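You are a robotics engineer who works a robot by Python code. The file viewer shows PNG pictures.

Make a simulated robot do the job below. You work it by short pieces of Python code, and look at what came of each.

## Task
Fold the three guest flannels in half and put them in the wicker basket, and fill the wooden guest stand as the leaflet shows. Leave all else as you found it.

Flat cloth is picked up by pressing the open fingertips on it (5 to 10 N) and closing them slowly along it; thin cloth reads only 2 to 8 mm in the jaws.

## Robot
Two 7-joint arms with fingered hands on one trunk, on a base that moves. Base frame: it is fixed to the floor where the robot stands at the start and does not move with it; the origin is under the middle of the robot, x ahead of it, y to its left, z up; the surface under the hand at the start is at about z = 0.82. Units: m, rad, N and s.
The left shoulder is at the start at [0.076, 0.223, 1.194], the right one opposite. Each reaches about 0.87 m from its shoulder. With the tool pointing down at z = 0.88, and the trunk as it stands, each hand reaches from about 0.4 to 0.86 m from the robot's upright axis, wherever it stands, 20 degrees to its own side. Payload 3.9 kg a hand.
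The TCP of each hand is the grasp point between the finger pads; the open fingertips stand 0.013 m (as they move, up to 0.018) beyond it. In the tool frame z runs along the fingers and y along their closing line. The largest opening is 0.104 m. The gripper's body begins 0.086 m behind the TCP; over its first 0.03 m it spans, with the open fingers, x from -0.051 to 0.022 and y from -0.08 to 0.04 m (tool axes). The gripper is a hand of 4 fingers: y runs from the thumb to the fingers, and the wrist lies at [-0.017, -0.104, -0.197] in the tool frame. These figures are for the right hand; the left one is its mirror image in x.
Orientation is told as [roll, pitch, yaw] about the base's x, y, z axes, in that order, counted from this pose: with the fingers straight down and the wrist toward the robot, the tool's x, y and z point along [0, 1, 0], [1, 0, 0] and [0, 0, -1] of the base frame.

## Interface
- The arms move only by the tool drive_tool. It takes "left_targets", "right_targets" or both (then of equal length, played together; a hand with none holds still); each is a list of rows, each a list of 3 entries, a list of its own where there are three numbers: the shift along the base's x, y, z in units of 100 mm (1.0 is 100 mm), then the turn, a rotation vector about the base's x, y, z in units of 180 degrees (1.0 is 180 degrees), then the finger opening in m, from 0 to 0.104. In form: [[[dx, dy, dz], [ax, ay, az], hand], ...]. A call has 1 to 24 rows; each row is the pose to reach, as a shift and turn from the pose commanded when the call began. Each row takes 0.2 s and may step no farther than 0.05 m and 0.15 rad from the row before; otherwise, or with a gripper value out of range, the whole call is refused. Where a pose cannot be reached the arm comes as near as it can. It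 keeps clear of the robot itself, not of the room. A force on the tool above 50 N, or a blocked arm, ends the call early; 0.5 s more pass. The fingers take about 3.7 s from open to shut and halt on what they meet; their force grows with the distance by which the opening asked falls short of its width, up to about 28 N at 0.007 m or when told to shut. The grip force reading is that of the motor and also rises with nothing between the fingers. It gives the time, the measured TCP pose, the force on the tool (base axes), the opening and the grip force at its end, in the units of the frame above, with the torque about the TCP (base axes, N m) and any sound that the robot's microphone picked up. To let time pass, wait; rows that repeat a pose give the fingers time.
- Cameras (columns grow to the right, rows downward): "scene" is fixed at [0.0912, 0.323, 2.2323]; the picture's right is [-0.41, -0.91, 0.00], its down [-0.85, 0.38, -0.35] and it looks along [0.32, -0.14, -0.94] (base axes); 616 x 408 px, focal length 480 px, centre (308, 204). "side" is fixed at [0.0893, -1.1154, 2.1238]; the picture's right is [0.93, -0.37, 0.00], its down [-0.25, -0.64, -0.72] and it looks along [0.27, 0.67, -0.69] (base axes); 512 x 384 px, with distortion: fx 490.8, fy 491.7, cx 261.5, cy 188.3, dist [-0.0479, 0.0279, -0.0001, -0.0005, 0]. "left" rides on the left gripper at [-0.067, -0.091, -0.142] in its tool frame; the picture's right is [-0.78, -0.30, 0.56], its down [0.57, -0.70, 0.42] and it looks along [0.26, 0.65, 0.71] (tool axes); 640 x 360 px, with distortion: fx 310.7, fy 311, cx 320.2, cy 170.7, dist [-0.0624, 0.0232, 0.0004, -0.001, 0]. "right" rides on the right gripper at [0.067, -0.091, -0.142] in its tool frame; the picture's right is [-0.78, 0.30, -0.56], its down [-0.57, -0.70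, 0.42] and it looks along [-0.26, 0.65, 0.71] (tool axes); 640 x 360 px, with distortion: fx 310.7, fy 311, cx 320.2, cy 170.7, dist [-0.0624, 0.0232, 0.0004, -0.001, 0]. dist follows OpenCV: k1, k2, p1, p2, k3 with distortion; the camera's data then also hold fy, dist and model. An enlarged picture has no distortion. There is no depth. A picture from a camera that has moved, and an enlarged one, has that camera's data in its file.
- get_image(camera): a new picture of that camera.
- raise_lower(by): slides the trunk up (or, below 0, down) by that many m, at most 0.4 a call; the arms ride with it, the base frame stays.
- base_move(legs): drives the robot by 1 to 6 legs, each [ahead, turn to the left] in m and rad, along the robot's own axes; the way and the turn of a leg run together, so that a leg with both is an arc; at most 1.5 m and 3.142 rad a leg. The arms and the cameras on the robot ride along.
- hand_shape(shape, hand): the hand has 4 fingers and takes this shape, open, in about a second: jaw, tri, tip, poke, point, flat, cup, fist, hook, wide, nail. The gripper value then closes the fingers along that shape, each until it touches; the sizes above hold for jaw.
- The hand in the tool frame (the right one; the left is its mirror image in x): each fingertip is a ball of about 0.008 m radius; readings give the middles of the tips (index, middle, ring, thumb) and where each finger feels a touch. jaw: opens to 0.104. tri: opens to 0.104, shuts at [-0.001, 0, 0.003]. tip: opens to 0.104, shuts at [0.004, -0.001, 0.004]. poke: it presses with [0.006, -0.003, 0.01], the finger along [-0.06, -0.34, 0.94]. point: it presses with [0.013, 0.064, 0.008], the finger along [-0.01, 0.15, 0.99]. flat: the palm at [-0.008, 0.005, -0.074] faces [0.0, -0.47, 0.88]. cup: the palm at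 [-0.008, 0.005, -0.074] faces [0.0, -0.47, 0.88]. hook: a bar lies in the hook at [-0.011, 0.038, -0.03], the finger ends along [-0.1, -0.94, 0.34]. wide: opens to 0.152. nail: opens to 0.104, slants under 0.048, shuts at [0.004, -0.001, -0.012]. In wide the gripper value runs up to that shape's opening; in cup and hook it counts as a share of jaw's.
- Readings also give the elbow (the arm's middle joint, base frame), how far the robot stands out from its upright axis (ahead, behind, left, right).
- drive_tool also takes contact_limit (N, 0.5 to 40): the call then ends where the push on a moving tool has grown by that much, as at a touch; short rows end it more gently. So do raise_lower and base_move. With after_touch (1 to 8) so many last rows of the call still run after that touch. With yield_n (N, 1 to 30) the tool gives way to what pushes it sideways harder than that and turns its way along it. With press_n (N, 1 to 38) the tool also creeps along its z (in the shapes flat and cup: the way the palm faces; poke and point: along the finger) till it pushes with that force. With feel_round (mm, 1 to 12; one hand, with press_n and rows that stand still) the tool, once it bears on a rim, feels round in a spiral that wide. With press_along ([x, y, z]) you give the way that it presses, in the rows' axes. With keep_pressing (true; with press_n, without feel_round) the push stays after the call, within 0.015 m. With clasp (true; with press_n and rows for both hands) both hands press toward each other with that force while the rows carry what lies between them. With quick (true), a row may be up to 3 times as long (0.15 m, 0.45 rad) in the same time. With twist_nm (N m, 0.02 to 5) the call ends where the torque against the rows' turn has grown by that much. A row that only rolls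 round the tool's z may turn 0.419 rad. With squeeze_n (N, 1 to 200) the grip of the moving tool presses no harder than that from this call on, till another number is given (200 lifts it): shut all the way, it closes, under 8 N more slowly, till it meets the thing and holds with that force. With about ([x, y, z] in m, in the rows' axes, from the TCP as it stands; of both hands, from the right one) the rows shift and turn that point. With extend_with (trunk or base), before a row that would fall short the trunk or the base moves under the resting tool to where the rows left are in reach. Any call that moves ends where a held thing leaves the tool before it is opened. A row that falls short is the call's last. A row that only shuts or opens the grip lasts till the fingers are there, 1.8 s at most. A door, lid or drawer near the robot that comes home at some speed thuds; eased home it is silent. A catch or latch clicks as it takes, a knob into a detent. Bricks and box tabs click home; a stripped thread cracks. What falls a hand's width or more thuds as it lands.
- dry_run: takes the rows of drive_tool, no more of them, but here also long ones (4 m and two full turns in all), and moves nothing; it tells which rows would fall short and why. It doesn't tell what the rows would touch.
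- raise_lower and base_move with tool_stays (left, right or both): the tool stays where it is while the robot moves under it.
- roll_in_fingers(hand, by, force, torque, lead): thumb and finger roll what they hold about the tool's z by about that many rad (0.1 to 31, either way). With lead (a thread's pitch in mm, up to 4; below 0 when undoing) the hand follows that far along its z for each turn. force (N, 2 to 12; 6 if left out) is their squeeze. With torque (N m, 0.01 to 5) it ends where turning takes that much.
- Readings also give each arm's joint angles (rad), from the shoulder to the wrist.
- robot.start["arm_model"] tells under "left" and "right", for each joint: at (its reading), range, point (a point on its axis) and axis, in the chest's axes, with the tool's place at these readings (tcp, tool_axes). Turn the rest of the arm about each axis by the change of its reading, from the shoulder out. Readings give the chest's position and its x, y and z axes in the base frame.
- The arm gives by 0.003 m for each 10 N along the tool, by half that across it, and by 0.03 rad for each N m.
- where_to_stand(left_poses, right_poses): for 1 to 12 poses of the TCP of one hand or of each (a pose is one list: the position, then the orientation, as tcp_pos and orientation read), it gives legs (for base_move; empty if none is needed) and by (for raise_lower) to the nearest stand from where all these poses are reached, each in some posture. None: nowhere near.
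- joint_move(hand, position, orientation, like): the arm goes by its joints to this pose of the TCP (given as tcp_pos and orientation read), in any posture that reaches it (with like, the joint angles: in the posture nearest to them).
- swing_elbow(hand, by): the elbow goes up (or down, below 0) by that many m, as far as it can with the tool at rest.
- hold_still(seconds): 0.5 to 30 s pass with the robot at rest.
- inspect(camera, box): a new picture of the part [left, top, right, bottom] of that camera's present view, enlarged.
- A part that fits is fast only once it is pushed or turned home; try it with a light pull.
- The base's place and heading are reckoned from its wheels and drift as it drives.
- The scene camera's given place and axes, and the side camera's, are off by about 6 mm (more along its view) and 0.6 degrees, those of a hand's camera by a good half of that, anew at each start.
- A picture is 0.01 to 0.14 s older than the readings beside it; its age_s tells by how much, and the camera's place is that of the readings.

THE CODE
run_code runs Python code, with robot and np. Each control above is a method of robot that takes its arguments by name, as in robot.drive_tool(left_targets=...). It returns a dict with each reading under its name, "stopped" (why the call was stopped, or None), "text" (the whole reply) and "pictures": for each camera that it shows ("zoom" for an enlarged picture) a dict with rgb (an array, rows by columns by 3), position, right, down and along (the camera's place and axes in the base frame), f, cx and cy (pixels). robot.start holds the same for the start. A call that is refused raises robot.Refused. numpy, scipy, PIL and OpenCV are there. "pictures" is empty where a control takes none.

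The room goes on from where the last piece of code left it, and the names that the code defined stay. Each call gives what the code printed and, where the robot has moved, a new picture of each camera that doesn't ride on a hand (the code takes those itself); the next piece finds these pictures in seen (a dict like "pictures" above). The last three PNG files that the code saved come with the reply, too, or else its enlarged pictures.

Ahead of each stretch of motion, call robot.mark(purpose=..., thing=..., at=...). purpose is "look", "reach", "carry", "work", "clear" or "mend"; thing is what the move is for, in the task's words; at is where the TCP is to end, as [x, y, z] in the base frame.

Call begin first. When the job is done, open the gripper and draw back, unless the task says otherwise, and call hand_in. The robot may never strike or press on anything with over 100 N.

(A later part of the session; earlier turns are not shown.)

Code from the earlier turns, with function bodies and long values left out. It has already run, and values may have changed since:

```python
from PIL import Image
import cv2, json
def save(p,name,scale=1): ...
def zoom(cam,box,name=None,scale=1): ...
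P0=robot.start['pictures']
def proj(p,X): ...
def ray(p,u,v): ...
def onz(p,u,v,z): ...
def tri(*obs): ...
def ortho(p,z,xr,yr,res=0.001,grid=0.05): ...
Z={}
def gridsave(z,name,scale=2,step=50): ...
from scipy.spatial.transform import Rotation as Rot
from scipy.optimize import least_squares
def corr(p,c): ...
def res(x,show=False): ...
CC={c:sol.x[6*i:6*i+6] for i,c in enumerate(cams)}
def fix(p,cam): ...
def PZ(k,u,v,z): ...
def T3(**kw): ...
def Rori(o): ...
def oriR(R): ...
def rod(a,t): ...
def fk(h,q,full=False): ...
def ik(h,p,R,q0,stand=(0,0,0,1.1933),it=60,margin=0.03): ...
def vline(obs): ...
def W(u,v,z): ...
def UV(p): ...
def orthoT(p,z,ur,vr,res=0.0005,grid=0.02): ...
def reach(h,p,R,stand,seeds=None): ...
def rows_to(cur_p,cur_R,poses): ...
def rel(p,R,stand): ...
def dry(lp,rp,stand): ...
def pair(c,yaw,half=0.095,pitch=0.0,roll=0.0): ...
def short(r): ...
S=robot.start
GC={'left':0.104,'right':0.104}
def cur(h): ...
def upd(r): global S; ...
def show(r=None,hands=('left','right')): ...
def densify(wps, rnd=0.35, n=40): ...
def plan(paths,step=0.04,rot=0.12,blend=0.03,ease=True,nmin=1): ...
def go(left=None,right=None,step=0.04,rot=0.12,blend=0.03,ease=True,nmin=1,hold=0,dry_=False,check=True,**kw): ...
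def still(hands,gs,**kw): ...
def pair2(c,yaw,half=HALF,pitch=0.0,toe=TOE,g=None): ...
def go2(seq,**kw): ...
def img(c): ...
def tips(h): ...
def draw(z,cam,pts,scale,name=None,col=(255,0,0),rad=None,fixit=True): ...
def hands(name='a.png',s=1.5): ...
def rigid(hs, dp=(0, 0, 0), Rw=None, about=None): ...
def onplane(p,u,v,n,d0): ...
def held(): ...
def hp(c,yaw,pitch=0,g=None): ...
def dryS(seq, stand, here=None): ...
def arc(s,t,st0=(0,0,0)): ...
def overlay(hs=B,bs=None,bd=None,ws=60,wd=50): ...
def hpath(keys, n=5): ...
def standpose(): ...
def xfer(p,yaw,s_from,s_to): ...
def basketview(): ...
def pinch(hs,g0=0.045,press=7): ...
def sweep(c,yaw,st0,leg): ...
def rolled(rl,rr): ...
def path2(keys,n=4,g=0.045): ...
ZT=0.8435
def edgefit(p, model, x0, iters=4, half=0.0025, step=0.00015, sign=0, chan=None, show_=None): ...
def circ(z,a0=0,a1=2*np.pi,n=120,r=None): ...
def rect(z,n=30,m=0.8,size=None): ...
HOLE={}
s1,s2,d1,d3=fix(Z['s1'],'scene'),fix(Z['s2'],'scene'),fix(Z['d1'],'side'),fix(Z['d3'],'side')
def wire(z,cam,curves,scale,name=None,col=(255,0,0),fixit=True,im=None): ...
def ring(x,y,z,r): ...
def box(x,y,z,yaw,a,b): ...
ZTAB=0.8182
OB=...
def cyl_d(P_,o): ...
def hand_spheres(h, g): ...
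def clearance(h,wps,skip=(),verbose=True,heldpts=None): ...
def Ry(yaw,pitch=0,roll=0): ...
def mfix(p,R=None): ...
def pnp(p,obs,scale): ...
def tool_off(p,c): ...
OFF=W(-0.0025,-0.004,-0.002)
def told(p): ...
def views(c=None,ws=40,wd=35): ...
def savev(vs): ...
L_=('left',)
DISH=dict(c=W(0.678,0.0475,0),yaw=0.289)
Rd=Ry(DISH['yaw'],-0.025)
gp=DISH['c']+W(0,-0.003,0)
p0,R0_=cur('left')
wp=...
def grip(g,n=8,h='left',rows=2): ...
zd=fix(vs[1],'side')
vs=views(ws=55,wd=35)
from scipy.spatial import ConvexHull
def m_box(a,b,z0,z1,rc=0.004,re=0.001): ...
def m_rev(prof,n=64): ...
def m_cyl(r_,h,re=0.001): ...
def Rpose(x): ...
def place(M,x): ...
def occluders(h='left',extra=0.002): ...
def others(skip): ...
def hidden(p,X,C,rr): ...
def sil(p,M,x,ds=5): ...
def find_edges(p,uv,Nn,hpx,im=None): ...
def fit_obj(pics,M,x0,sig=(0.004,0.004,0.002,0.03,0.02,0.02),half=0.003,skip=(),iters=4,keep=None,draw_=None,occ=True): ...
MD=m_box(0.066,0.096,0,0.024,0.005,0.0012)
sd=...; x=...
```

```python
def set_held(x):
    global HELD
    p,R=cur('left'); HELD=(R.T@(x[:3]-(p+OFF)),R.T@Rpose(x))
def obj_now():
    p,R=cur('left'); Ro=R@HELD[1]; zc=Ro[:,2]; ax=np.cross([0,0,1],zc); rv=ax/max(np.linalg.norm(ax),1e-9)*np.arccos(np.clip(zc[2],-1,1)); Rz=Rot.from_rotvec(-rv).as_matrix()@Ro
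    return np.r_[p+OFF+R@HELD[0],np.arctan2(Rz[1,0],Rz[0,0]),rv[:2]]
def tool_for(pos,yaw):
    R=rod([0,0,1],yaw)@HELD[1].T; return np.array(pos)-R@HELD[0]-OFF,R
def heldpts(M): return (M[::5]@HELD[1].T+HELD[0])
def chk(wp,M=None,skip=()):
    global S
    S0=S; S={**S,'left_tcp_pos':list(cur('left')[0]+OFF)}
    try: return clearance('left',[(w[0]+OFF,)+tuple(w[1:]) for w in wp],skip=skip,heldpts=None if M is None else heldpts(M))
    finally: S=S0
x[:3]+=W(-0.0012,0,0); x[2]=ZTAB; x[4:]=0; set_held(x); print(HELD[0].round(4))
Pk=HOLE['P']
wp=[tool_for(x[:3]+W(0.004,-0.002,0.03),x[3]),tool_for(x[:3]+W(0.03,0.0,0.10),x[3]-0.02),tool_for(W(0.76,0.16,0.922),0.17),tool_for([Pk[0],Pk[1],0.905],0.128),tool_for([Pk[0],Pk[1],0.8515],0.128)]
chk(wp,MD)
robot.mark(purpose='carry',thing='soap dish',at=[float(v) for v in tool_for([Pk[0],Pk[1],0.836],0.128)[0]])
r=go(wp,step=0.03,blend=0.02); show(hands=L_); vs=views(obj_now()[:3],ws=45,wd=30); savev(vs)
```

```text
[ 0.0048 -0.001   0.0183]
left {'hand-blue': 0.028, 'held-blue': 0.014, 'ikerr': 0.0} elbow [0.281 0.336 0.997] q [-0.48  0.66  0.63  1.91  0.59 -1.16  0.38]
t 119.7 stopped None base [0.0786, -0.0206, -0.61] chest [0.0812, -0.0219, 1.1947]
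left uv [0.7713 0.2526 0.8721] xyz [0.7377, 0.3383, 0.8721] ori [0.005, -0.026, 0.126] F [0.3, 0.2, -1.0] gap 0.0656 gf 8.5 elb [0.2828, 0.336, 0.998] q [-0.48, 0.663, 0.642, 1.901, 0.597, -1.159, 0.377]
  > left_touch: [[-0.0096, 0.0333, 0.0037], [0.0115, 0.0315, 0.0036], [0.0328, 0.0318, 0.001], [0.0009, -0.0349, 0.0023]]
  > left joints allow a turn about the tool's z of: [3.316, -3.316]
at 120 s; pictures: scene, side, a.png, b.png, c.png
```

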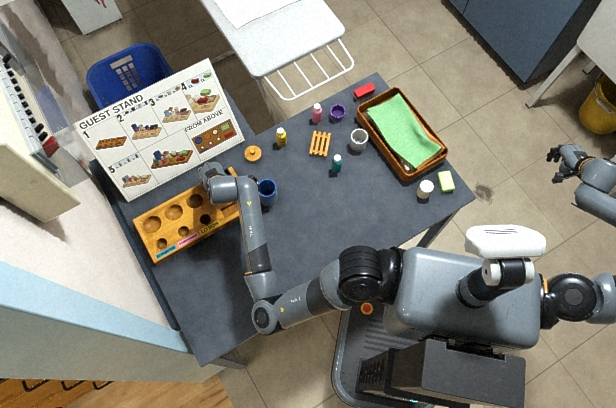

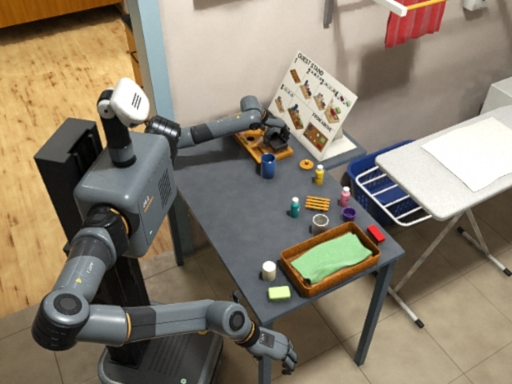

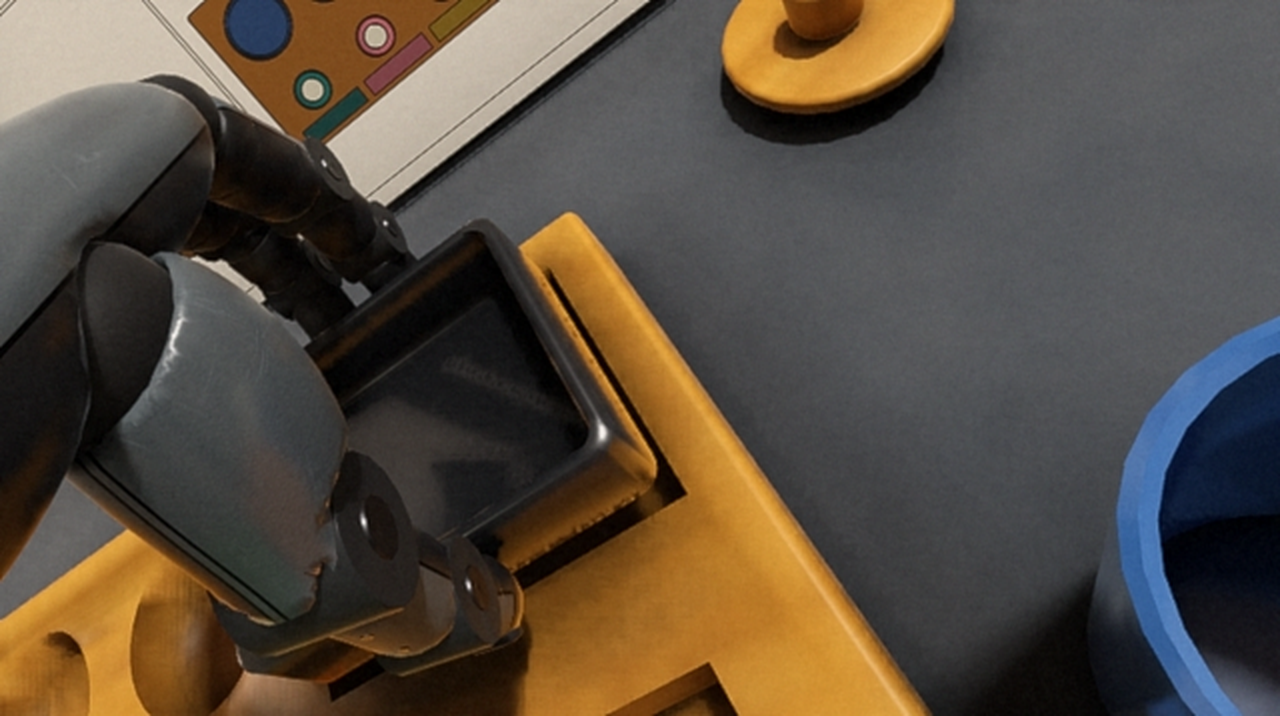

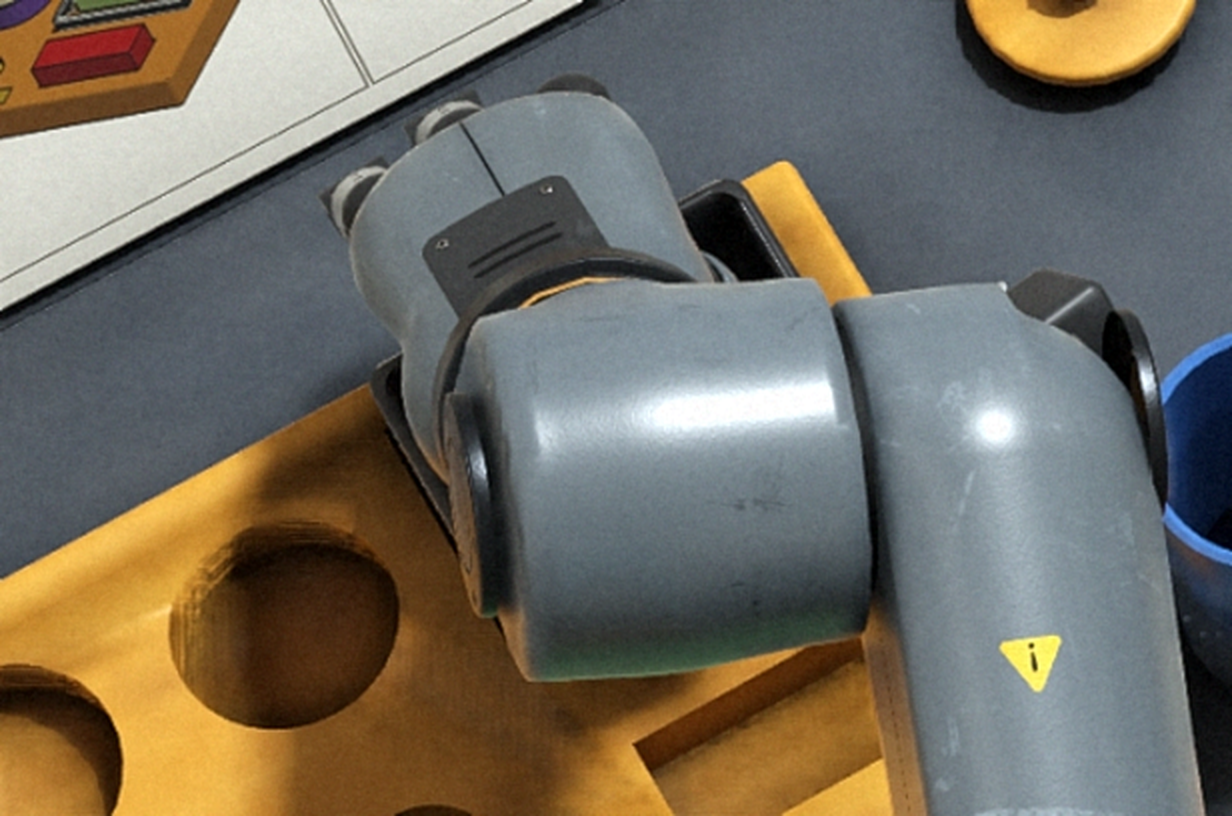

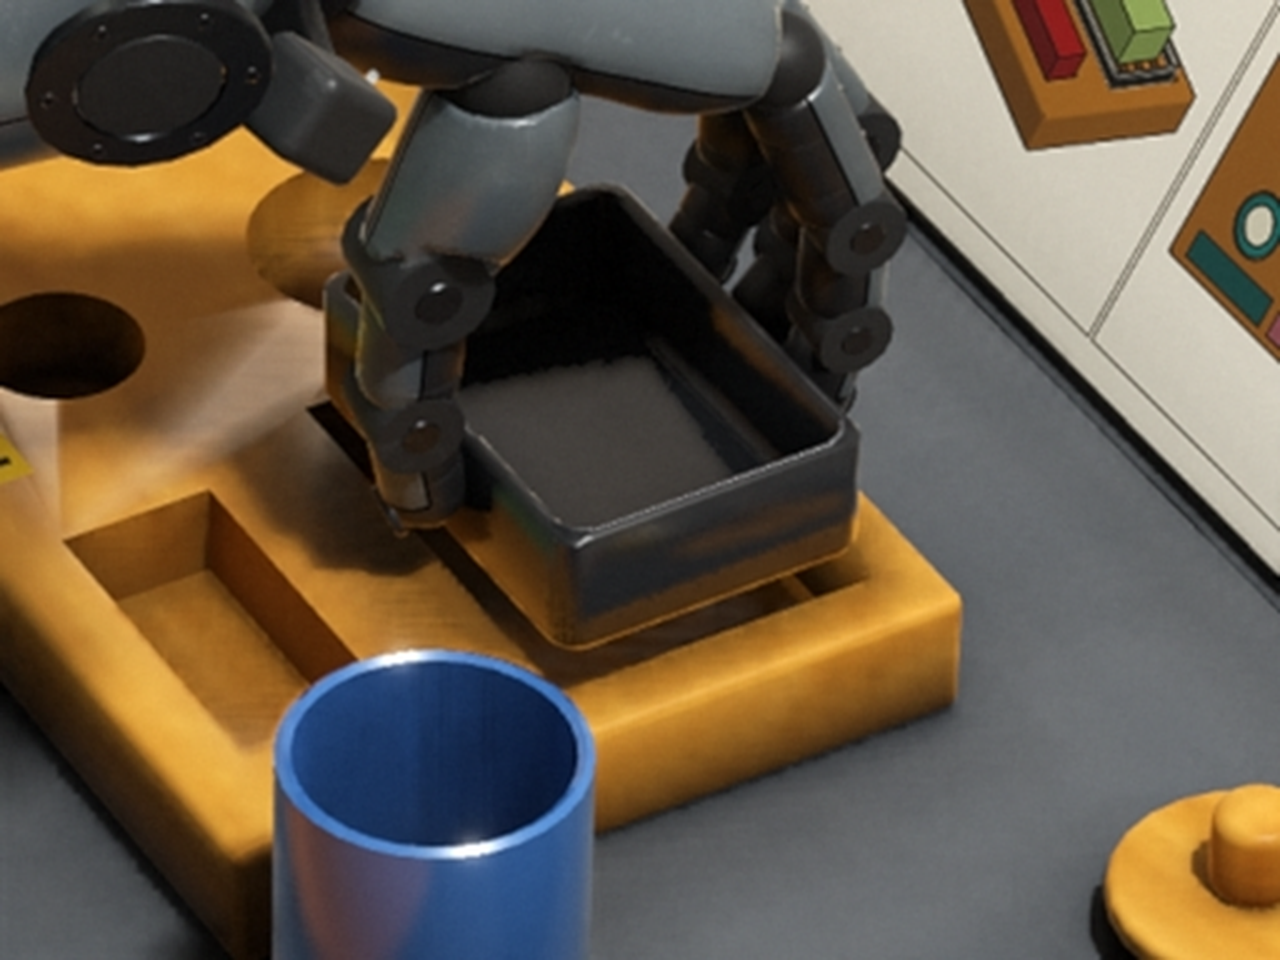

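```python
EMPTY={'H1','H2','H3','h1','h2','h3','P','p'}; EXTRA=[]   # EXTRA: (points, tangents) of other known edges
PLACED=[]  # (model points in the world) of parts that stand in the stand, for masking
def circ_edge(x,y,z,r_,n=90):
    an=np.linspace(0,2*np.pi,n,endpoint=False); return np.stack([x+r_*np.cos(an),y+r_*np.sin(an),z+0*an],1),np.stack([-np.sin(an),np.cos(an),0*an],1)
def rect_edge(x,z,n=30,m=0.92):
    Pp,Nn=rect(z,n,m)(x); return Pp,np.stack([-Nn[:,1],Nn[:,0],0*Nn[:,0]],1)
def stand_edges():
    E=[(rect_edge(HOLE[k],ZT) if k in 'Pp' else circ_edge(HOLE[k][0],HOLE[k][1],ZT,HOLE[k][2])) for k in EMPTY]+EXTRA
    return np.vstack([e[0] for e in E]),np.vstack([e[1] for e in E])
def in_hull(p,Xw,uv,margin=4):
    h=cv2.convexHull(proj(p,Xw).astype(np.float32)); return np.array([cv2.pointPolygonTest(h,(float(a),float(b)),True)>-margin for a,b in uv])
def fit_cam(p,c0,masks=(),skip=(),half=0.004,iters=5,draw_=None,sig=(0.003,0.003,0.002,0.006,0.006,0.01)):
    X,Tn=stand_edges(); c0=np.array(c0,float); c=c0.copy(); sig=np.array(sig); C1,r1=occluders(); C2,r2=others(skip); C=np.vstack([C1,C2]); rr=np.r_[r1,r2]
    q=corr(p,c); dep=(X-q['position'])@q['along']; uv=proj(q,X); H,Wd=p['rgb'].shape[:2]; ok=(dep>0.05)&(uv[:,0]>8)&(uv[:,0]<Wd-8)&(uv[:,1]>8)&(uv[:,1]<H-8); X,Tn=X[ok],Tn[ok]
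    for it in range(iters):
        q=corr(p,c); uv=proj(q,X); t=proj(q,X+1e-4*Tn)-uv; t/=np.linalg.norm(t,axis=1)[:,None]; Nn=np.stack([t[:,1],-t[:,0]],1); ppm=q['f']/np.median((X-q['position'])@q['along'])
        E,w=find_edges(q,uv,Nn,max(2.5,half*ppm)); w=w*~hidden(q,X,C,rr)
        for Mw in masks: w=w*~in_hull(q,Mw,uv)
        def tot(y): r_=((proj(corr(p,y),X)-E)*Nn).sum(1)/ppm*w/0.0003; return np.r_[np.sign(r_)*np.sqrt(np.log1p(r_**2)),2*(y-c0)/sig]
        c=least_squares(tot,c,x_scale=sig).x; half=max(half*0.6,0.0008)
    q=corr(p,c); im=None
    if draw_:
        sc=2 if Wd>600 else 2.5; im=cv2.resize(p['rgb'].astype(np.uint8),None,fx=sc,fy=sc,interpolation=cv2.INTER_CUBIC)
        for (a_,b_),ww in zip(proj(q,X)*sc,w): cv2.circle(im,(int(a_*16),int(b_*16)),24,(0,255,255) if ww>0.3 else(255,0,255),-1,cv2.LINE_AA,4)
    r_=np.abs(((proj(q,X)-E)*Nn).sum(1)/ppm)[w>0.3]
    return q,c,(len(r_),round(float(np.median(r_))*1000,2) if len(r_) else None),im
def measure(M,vs,skip=(),sig=(0.003,0.003,0.002,0.02,0.015,0.015),keep=None,half=0.003,x0=None,use=(0,1,2),c0=None):
    x0=obj_now() if x0 is None else x0
    ql,c,info,im=fit_cam(mfix(vs[2]),np.r_[OFF,0,0,0] if c0 is None else c0,masks=[place(M,x0)]+PLACED,skip=skip,draw_=True); print('cam',(c[:3]*1000).round(1),np.degrees(c[3:]).round(2),info,'tool off',UV(tool_off(mfix(vs[2]),c)))
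    pics=[fix(vs[0],'scene'),fix(vs[1],'side'),ql]; nms=['b.png','c.png','a.png']
    x,sd=fit_obj([pics[i] for i in use],M,x0,sig=sig,skip=skip,keep=keep,half=half,draw_=[nms[i] for i in use])
    if 2 in use:
        A=np.array(Image.open('a.png')); m=(im[...,2]==255)&((im[...,0]<10)|(im[...,1]<10)); A[m]=im[m]; Image.fromarray(A).save('a.png')
    else: Image.fromarray(im).save('a.png')
    print('obj',x.round(4),'minus expected uv',UV(x[:3]-obj_now()[:3]),(x[3:]-obj_now()[3:]).round(4),'sd',sd.round(4)); return x,pics,c
MD=m_box(0.066,0.096,0,0.024,0.004,0.0012)
x,pics,c=measure(MD,vs); print('to pocket',UV(np.r_[Pk[:2],0]-x[:3]),0.128-x[3])
```

```text
cam [-1.3 -6.2 -0.9] [ 0.07 -0.05  0.33] (68, 0.02) tool off [-0.0022 -0.0053 -0.0007]
obj [ 0.7348  0.3363  0.8514  0.132   0.0031 -0.0151] minus expected uv [-0.0001 -0.0025 -0.0004] [-0.0009  0.0027 -0.0121] sd [0.0003 0.0002 0.0004 0.0061 0.007  0.0102]
to pocket [-2.000e-04  2.300e-03 -8.514e-01] -0.0039620191896317936
at 120 s; pictures: b.png, c.png, a.png
```

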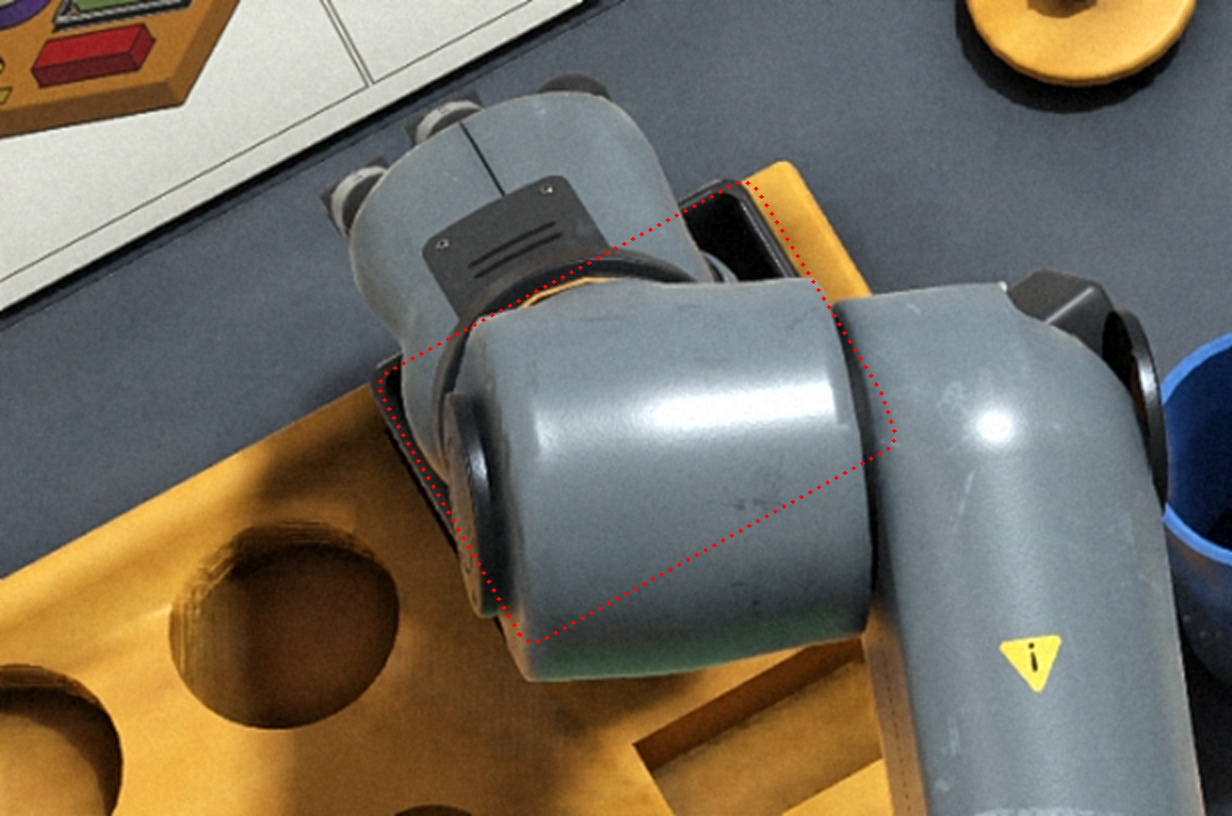

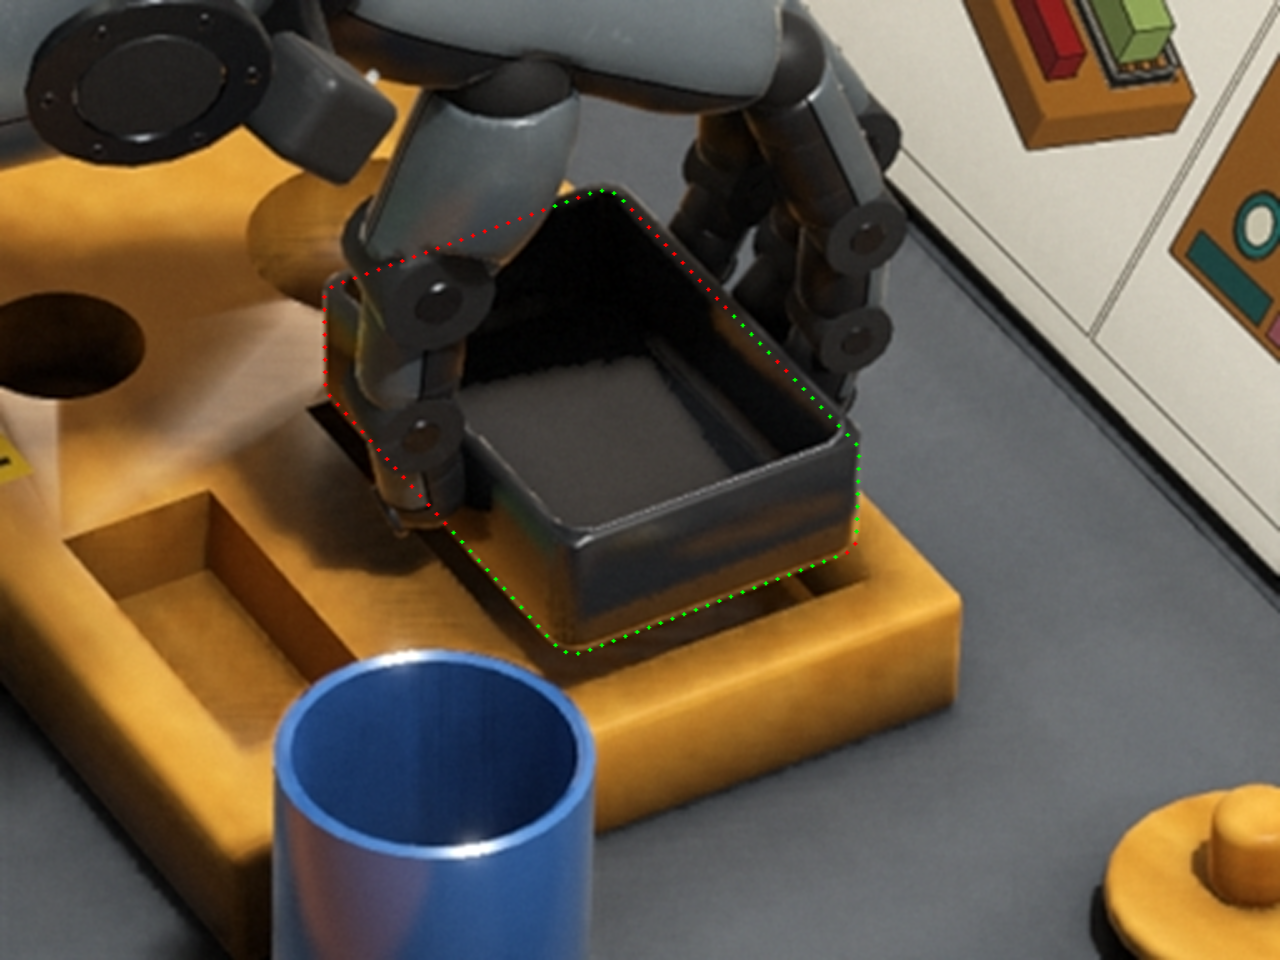

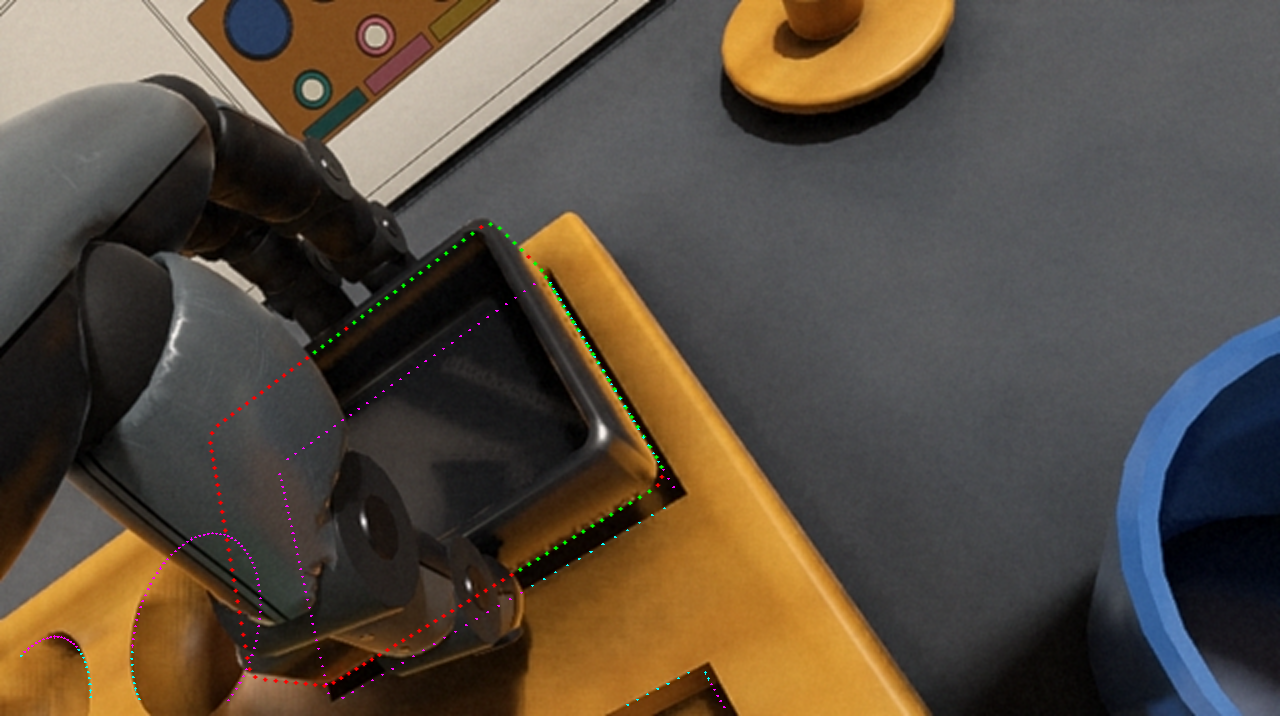

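```python
def fit_pts(pics,pts,Mf,x0,sig=(0.003,0.003,0.002,0.02,0.015,0.015),d0=(),dsig=()):
    x0=np.r_[x0,d0]; sig=np.r_[sig,dsig]
    def rs(y):
        M=Mf(*y[6:]) if len(d0) else Mf; out=[]
        for p,P_ in zip(pics,pts):
            if not len(P_): continue
            sc=2 if p['rgb'].shape[1]>600 else 2.5; eq=ConvexHull(proj(p,place(M,y))).equations; ppm=p['f']/((y[:3]-p['position'])@p['along'])
            out+=list((np.array(P_)/sc@eq[:,:2].T+eq[:,2]).max(1)/ppm)
        return np.array(out)
    s=least_squares(lambda y:np.r_[rs(y)/0.0004,(y-x0)/sig],x0,x_scale=sig,loss='soft_l1'); sd=np.sqrt(np.diag(np.linalg.inv(s.jac.T@s.jac)))
    print('res mm',(rs(s.x)*1000).round(1)); print('x',s.x.round(4),'sd',sd.round(4)); return s.x
def outline(pics,M,x,names=('b.png','c.png','a.png')):
    for p,nm in zip(pics,names):
        sc=2 if p['rgb'].shape[1]>600 else 2.5; im=cv2.resize(p['rgb'].astype(np.uint8),None,fx=sc,fy=sc,interpolation=cv2.INTER_CUBIC); I,_=sil(p,M,x[:6],ds=6)
        for a_,b_ in proj(p,place(I,x[:6]))*sc: cv2.circle(im,(int(a_*16),int(b_*16)),20,(0,255,0),-1,cv2.LINE_AA,4)
        Image.fromarray(im).save(nm)
pts=[[(370,385),(397,355),(685,197),(725,179),(755,198),(797,274),(420,483),(440,517)],
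     [(325,330),(575,194),(602,183),(650,208),(859,440),(857,520),(720,598),(500,578),(577,648)],
     [(420,254),(340,318),(482,218),(520,247),(657,470),(570,545),(620,512)]]
y=fit_pts(pics,pts,lambda a,b,h:m_box(a,b,0,h,0.004,0.0012),obj_now(),d0=(0.066,0.096,0.024),dsig=(0.001,0.001,0.001))
MD=m_box(*y[6:8],0,y[8],0.004,0.0012); outline(pics,MD,y); print('to pocket',UV(np.r_[Pk[:2],y[2]]-y[:3]),0.128-y[3])
```

```text
res mm [-0.3 -0.3  0.2 -0.6 -0.4 -0.8  0.4  0.1 -0.  -0.3  0.1  0.4 -0.  -0.2
  0.1 -1.4  0.1  0.4  0.2  0.   0.6  0.4  0.7  0. ]
x [ 0.7356  0.3372  0.8493  0.109  -0.044  -0.0121  0.0672  0.0964  0.0285] sd [0.0003 0.0003 0.0006 0.0055 0.0104 0.014  0.0004 0.0004 0.0009]
to pocket [-0.0011  0.0015  0.    ] 0.01895034440007043
at 120 s; pictures: b.png, c.png, a.png
```

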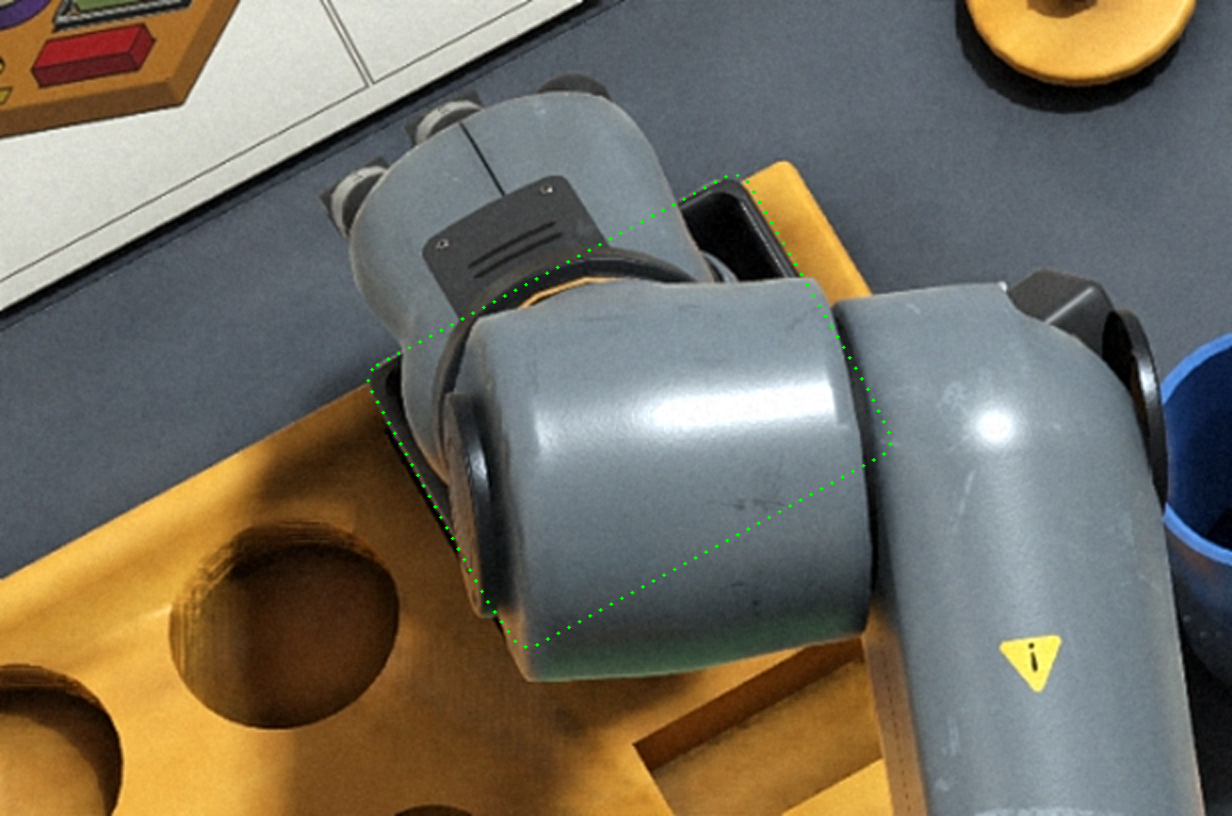

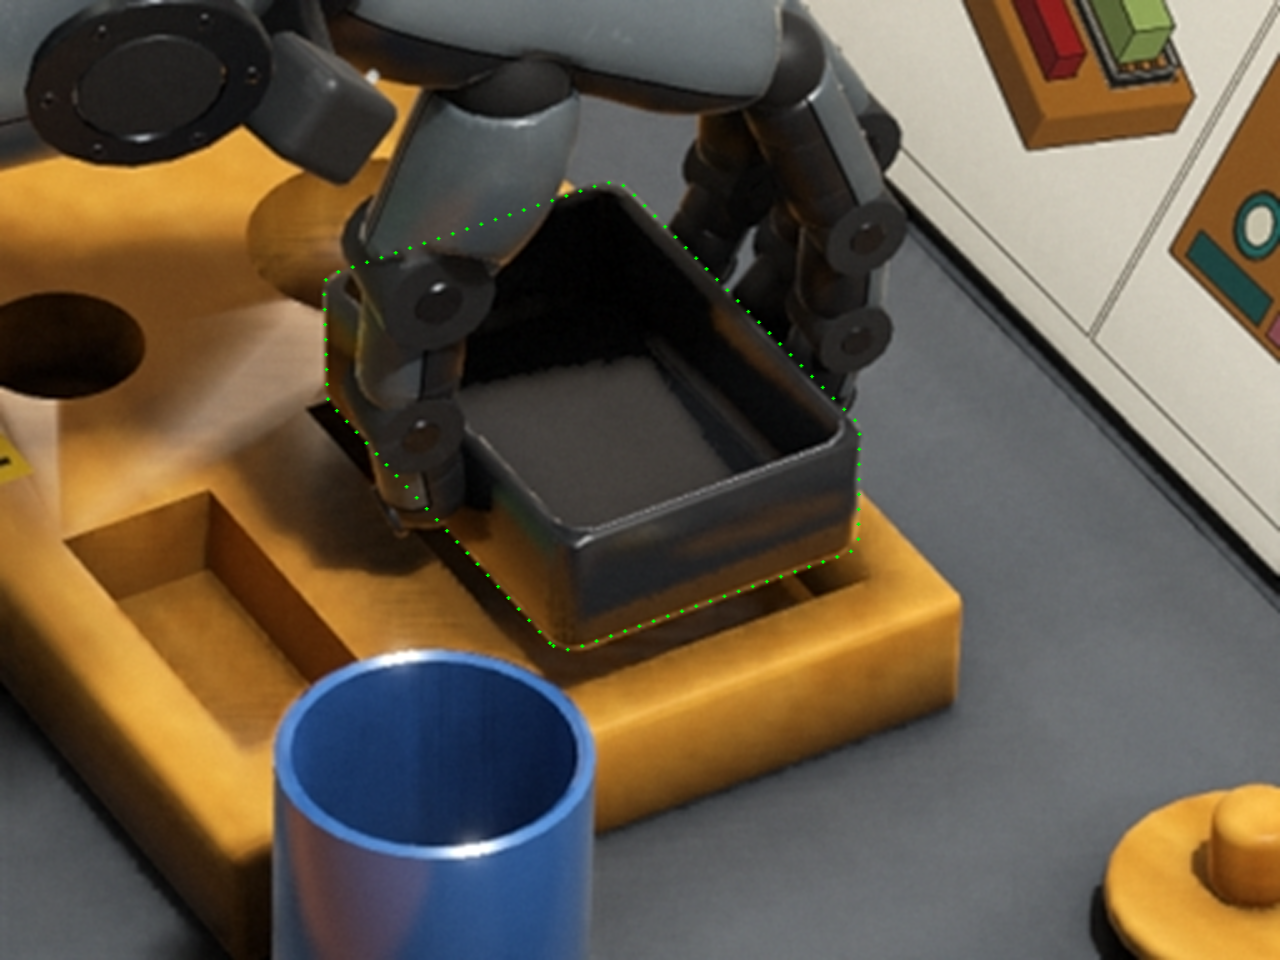

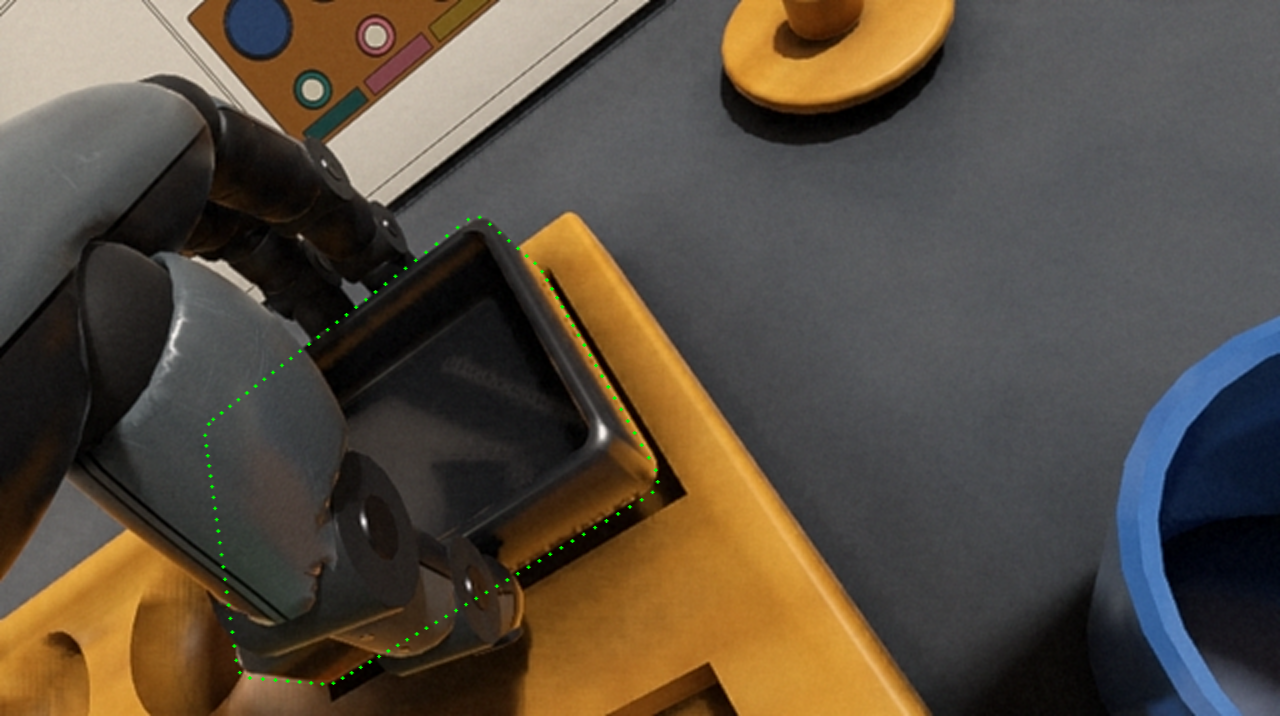

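```python
l1=corr(Z['l1'],CC['left'])
Mf=lambda a,b,h,rc,re:m_box(a,b,0,h,rc,min(re,rc-1e-4))
p_s1=[(545,357),(600,317),(643,293),(700,350),(746,415),(746,438),(660,502),(567,566),(510,512),(463,452),(461,425)]
p_d1=[(410,310),(484,282),(560,345),(643,418),(641,450),(636,477),(570,510),(503,541),(420,470),(345,405),(343,370),(345,348)]
p_l1=[(400,367),(483,289),(545,313),(600,342),(622,392),(530,490),(443,578),(315,468)]
y0=fit_pts([s1,d1,l1],[p_s1,p_d1,p_l1],Mf,[*W(0.727,0.033,0.818),0.2425,0,0],sig=(0.003,0.003,0.002,0.02,0.0005,0.0005),d0=(0.066,0.096,0.025,0.005,0.002),dsig=(0.002,0.002,0.003,0.002,0.001))
MD=Mf(*y0[6:]); outline([s1,d1,l1],MD,y0)
y=fit_pts(pics,pts,MD,obj_now(),sig=(0.003,0.003,0.002,0.02,0.005,0.005)); print('to pocket',UV(np.r_[Pk[:2],y[2]]-y[:3]),0.128-y[3])
```

```text
res mm [ 0.3  0.9  0.2 -0.4 -0.1  0.2  0.   0.1 -0.1  0.2 -0.7  0.6 -0.7 -1.1
 -0.2 -0.   0.6 -0.1 -0.4 -1.5 -0.2  0.  -0.1  1.  -0.1  0.2  0.   0.6
 -0.1  0.7 -0.2]
x [ 0.718   0.1154  0.8171  0.2405 -0.      0.      0.0685  0.0963  0.026
  0.007   0.0016] sd [0.0002 0.0002 0.0007 0.0075 0.0005 0.0005 0.0007 0.0006 0.0014 0.0009
 0.001 ]
res mm [ 0.4 -0.3  0.   0.1 -0.1 -1.   0.6  0.5  0.1 -0.8 -0.   0.4 -0.3 -0.
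  0.2 -1.   0.3  1.2  0.6  1.4  1.6  1.4  1.   0.5]
x [ 7.356e-01  3.379e-01  8.506e-01  1.322e-01 -3.000e-04 -5.700e-03] sd [0.0003 0.0003 0.0004 0.0061 0.0043 0.0058]
to pocket [-0.0013  0.0008  0.    ] -0.004196373378037743
at 120 s; pictures: b.png, c.png, a.png
```

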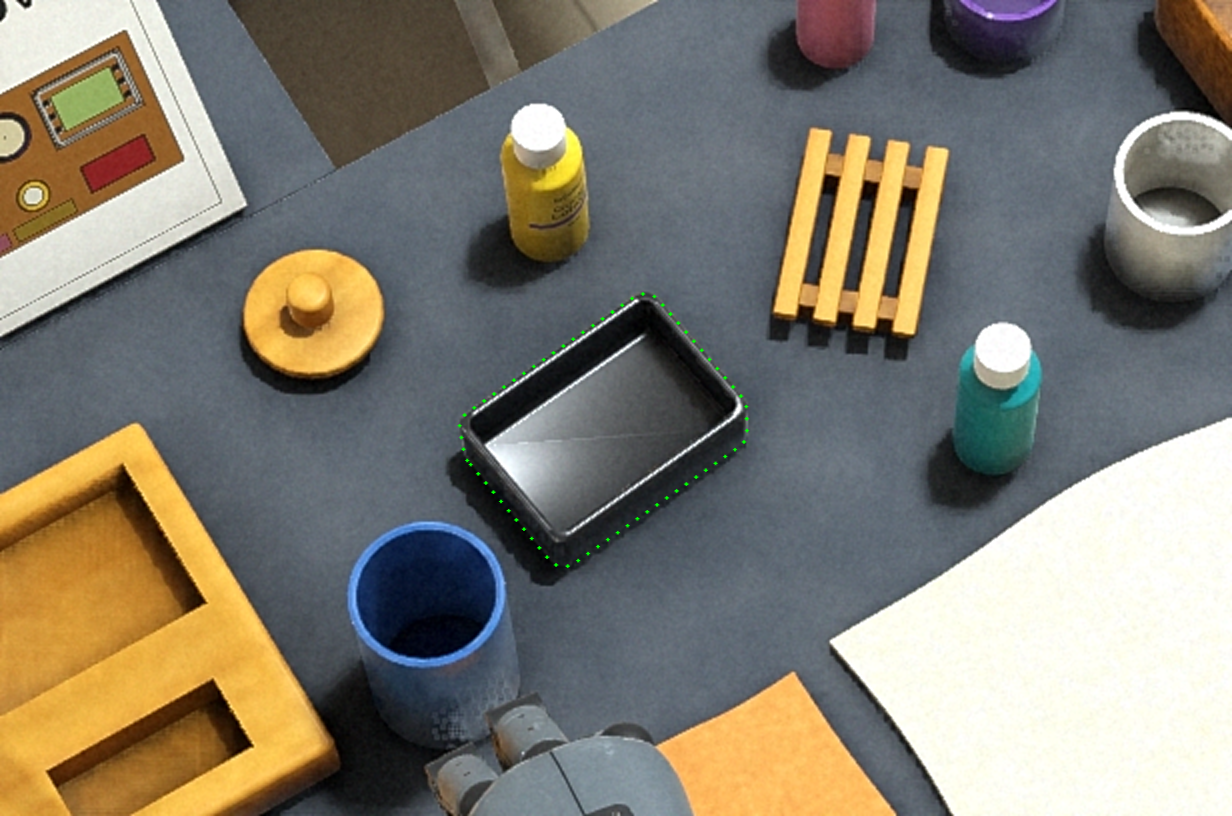

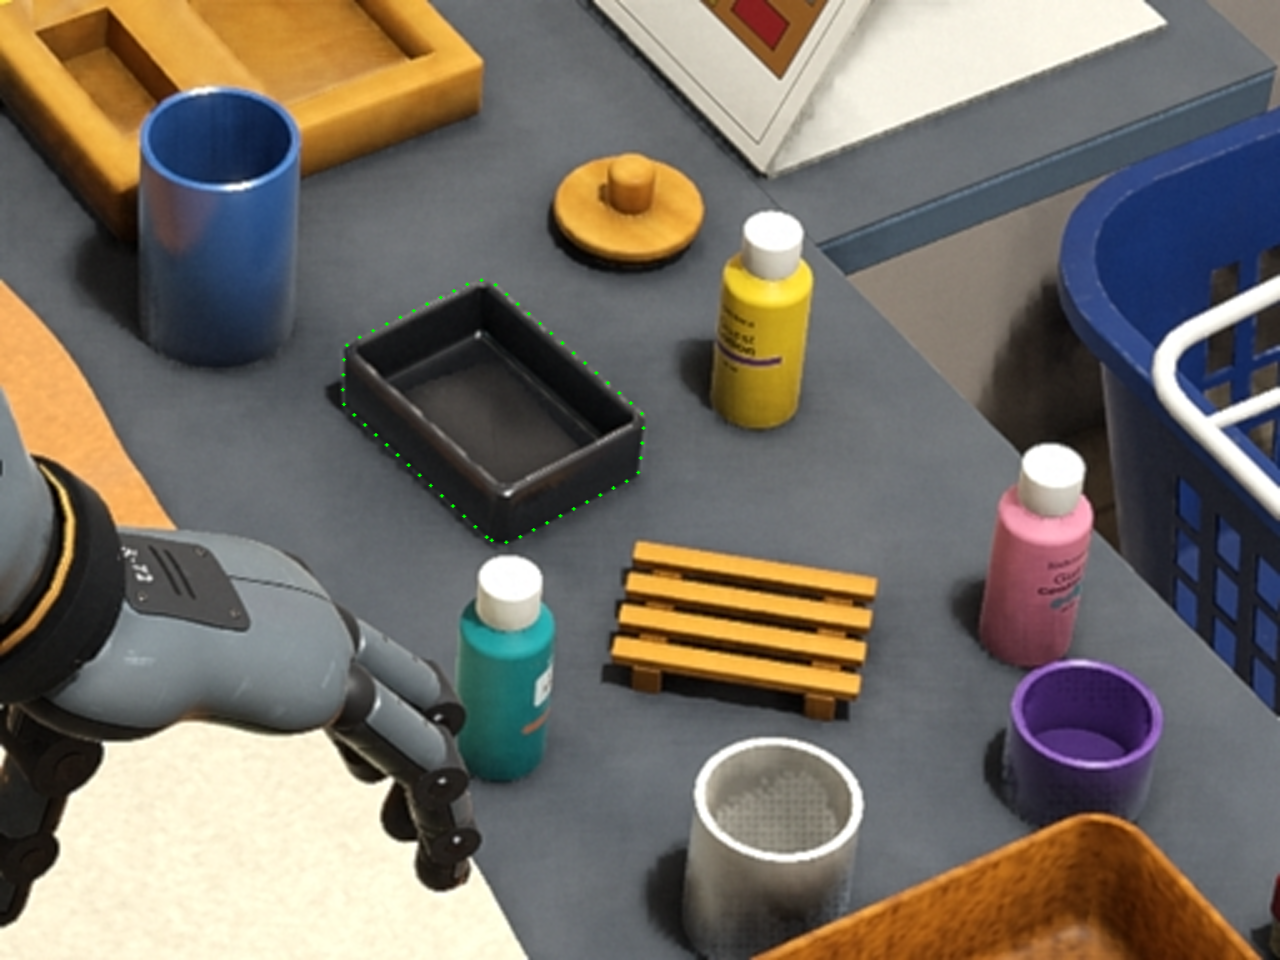

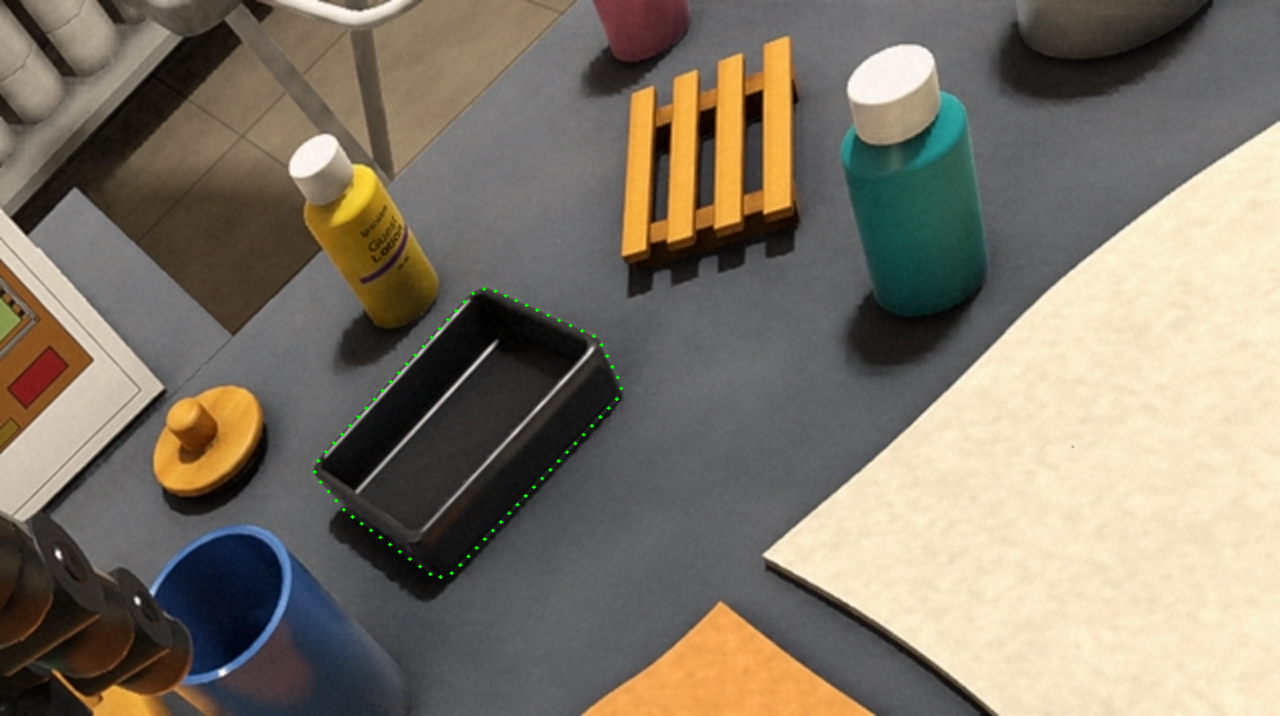

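```python
def fit_dim(pics,Mf,x0,d0,sig,dsig,half=0.002,iters=5,draw_=None,masks=None,keep=None):
    x0=np.r_[x0,d0]; x=x0.copy(); sig=np.r_[sig,dsig]
    for it in range(iters):
        obs=[]; M=Mf(*x[6:])
        for j,p in enumerate(pics):
            I,Nn=sil(p,M,x[:6],ds=4); Xw=place(I,x); ppm=p['f']/((x[:3]-p['position'])@p['along']); E,w=find_edges(p,proj(p,Xw),Nn,max(2.5,half*ppm))
            if keep is not None: w=w*keep(j,I,Xw,Nn)
            obs.append((p,E,w,ppm))
        def tot(y):
            M=Mf(*y[6:]); out=[]
            for p,E,w,ppm in obs:
                eq=ConvexHull(proj(p,place(M,y))).equations; r_=(E@eq[:,:2].T+eq[:,2]).max(1)/ppm*w/0.0003; out.append(np.sign(r_)*np.sqrt(np.log1p(r_**2)))
            return np.r_[np.concatenate(out),2*(y-x0)/sig]
        s=least_squares(tot,x,x_scale=sig,max_nfev=25); x=s.x; half=max(half*0.7,0.0008)
    return x
def crop_outline(pics,M,x,name,pad=25,sc=4):
    ims=[]
    for p in pics:
        im=cv2.resize(p['rgb'].astype(np.uint8),None,fx=sc,fy=sc,interpolation=cv2.INTER_CUBIC); I,_=sil(p,M,x[:6],ds=4); uv=proj(p,place(I,x[:6]))*sc
        for a_,b_ in uv: cv2.circle(im,(int(a_*16),int(b_*16)),18,(0,255,0),-1,cv2.LINE_AA,4)
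        lo=np.maximum(uv.min(0)-pad,0).astype(int); hi=(uv.max(0)+pad).astype(int); c=im[lo[1]:hi[1],lo[0]:hi[0]]; ims.append(cv2.resize(c,None,fx=420/c.shape[0],fy=420/c.shape[0],interpolation=cv2.INTER_AREA)[:420])
    ims=[np.pad(i,((0,420-i.shape[0]),(0,0),(0,0))) for i in ims]
    if name: Image.fromarray(np.hstack(ims)).save(name)
    return np.hstack(ims)
def stack(ims,name):
    w=max(i.shape[1] for i in ims); Image.fromarray(np.vstack([np.pad(i,((0,0),(0,w-i.shape[1]),(0,0))) for i in ims])).save(name)
def zat(cam,X,w):
    a_=proj(P0[cam],X)[0]; k=0.662 if cam=='scene' else 0.75; return fix(zoom(cam,[a_[0]-w,a_[1]-w*k,a_[0]+w,a_[1]+w*k]),cam)
DIM={}; ims=[]
for n,r0,zt,re in [('grey',0.027,0.875,0.0015),('purple',0.025,0.8505,0.0015),('candle',0.0204,0.870,0.0015)]:
    c0=np.r_[OB[n][:2],0.845]; ps=[zat('scene',c0,35),zat('side',c0,30)]
    kp=(lambda j,I,Xw,Nn:(np.ones(len(I)) if j==0 else (I[:,2]>0.012)*1.0)) if n!='candle' else None
    x=fit_dim(ps,lambda r_,h:m_cyl(r_,h,re),[*OB[n][:2],0.817,0,0,0],(r0,zt-0.817),(0.002,0.002,0.003,0.001,0.0002,0.0002),(0.002,0.004),keep=kp); DIM[n]=x; print(n,x.round(4),'top',(x[2]+x[7]).round(4)); ims.append(crop_outline(ps,m_cyl(x[6],x[7],re),x,None))
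stack(ims,'a.png'); ims=[]
def m_bottle(r_,h,rcap=0.0105): return m_rev([(r_-0.002,0),(r_-0.0006,0.0006),(r_,0.002),(r_,h-0.023),(r_-0.001,h-0.020),(rcap,h-0.001),(rcap-0.001,h)])
for n in ['teal','yellow','pink']:
    c0=np.r_[OB[n][:2],0.855]; ps=[zat('scene',c0,35),zat('side',c0,30)]
    x=fit_dim(ps,m_bottle,[*OB[n][:2],0.817,0,0,0],(0.016,0.082),(0.002,0.002,0.003,0.001,0.0002,0.0002),(0.002,0.004)); DIM[n]=x; print(n,x.round(4),'top',(x[2]+x[7]).round(4)); ims.append(crop_outline(ps,m_bottle(*x[6:]),x,None))
stack(ims,'b.png')
```

```text
grey [ 0.7063 -0.1291  0.8157 -0.     -0.      0.      0.0271  0.0605] top 0.8762
purple [ 0.8311 -0.1131  0.8163  0.     -0.      0.      0.0248  0.0319] top 0.8482
candle [ 0.4674 -0.2425  0.8159 -0.      0.      0.      0.0206  0.055 ] top 0.8708
teal [ 0.6568 -0.0259  0.8132 -0.     -0.      0.      0.0156  0.0856] top 0.8989
yellow [ 0.8161  0.0978  0.8153 -0.     -0.      0.      0.016   0.0837] top 0.8989
pink [ 0.8501 -0.0452  0.8147 -0.     -0.      0.      0.016   0.0842] top 0.8989
at 120 s; pictures: a.png, b.png
```

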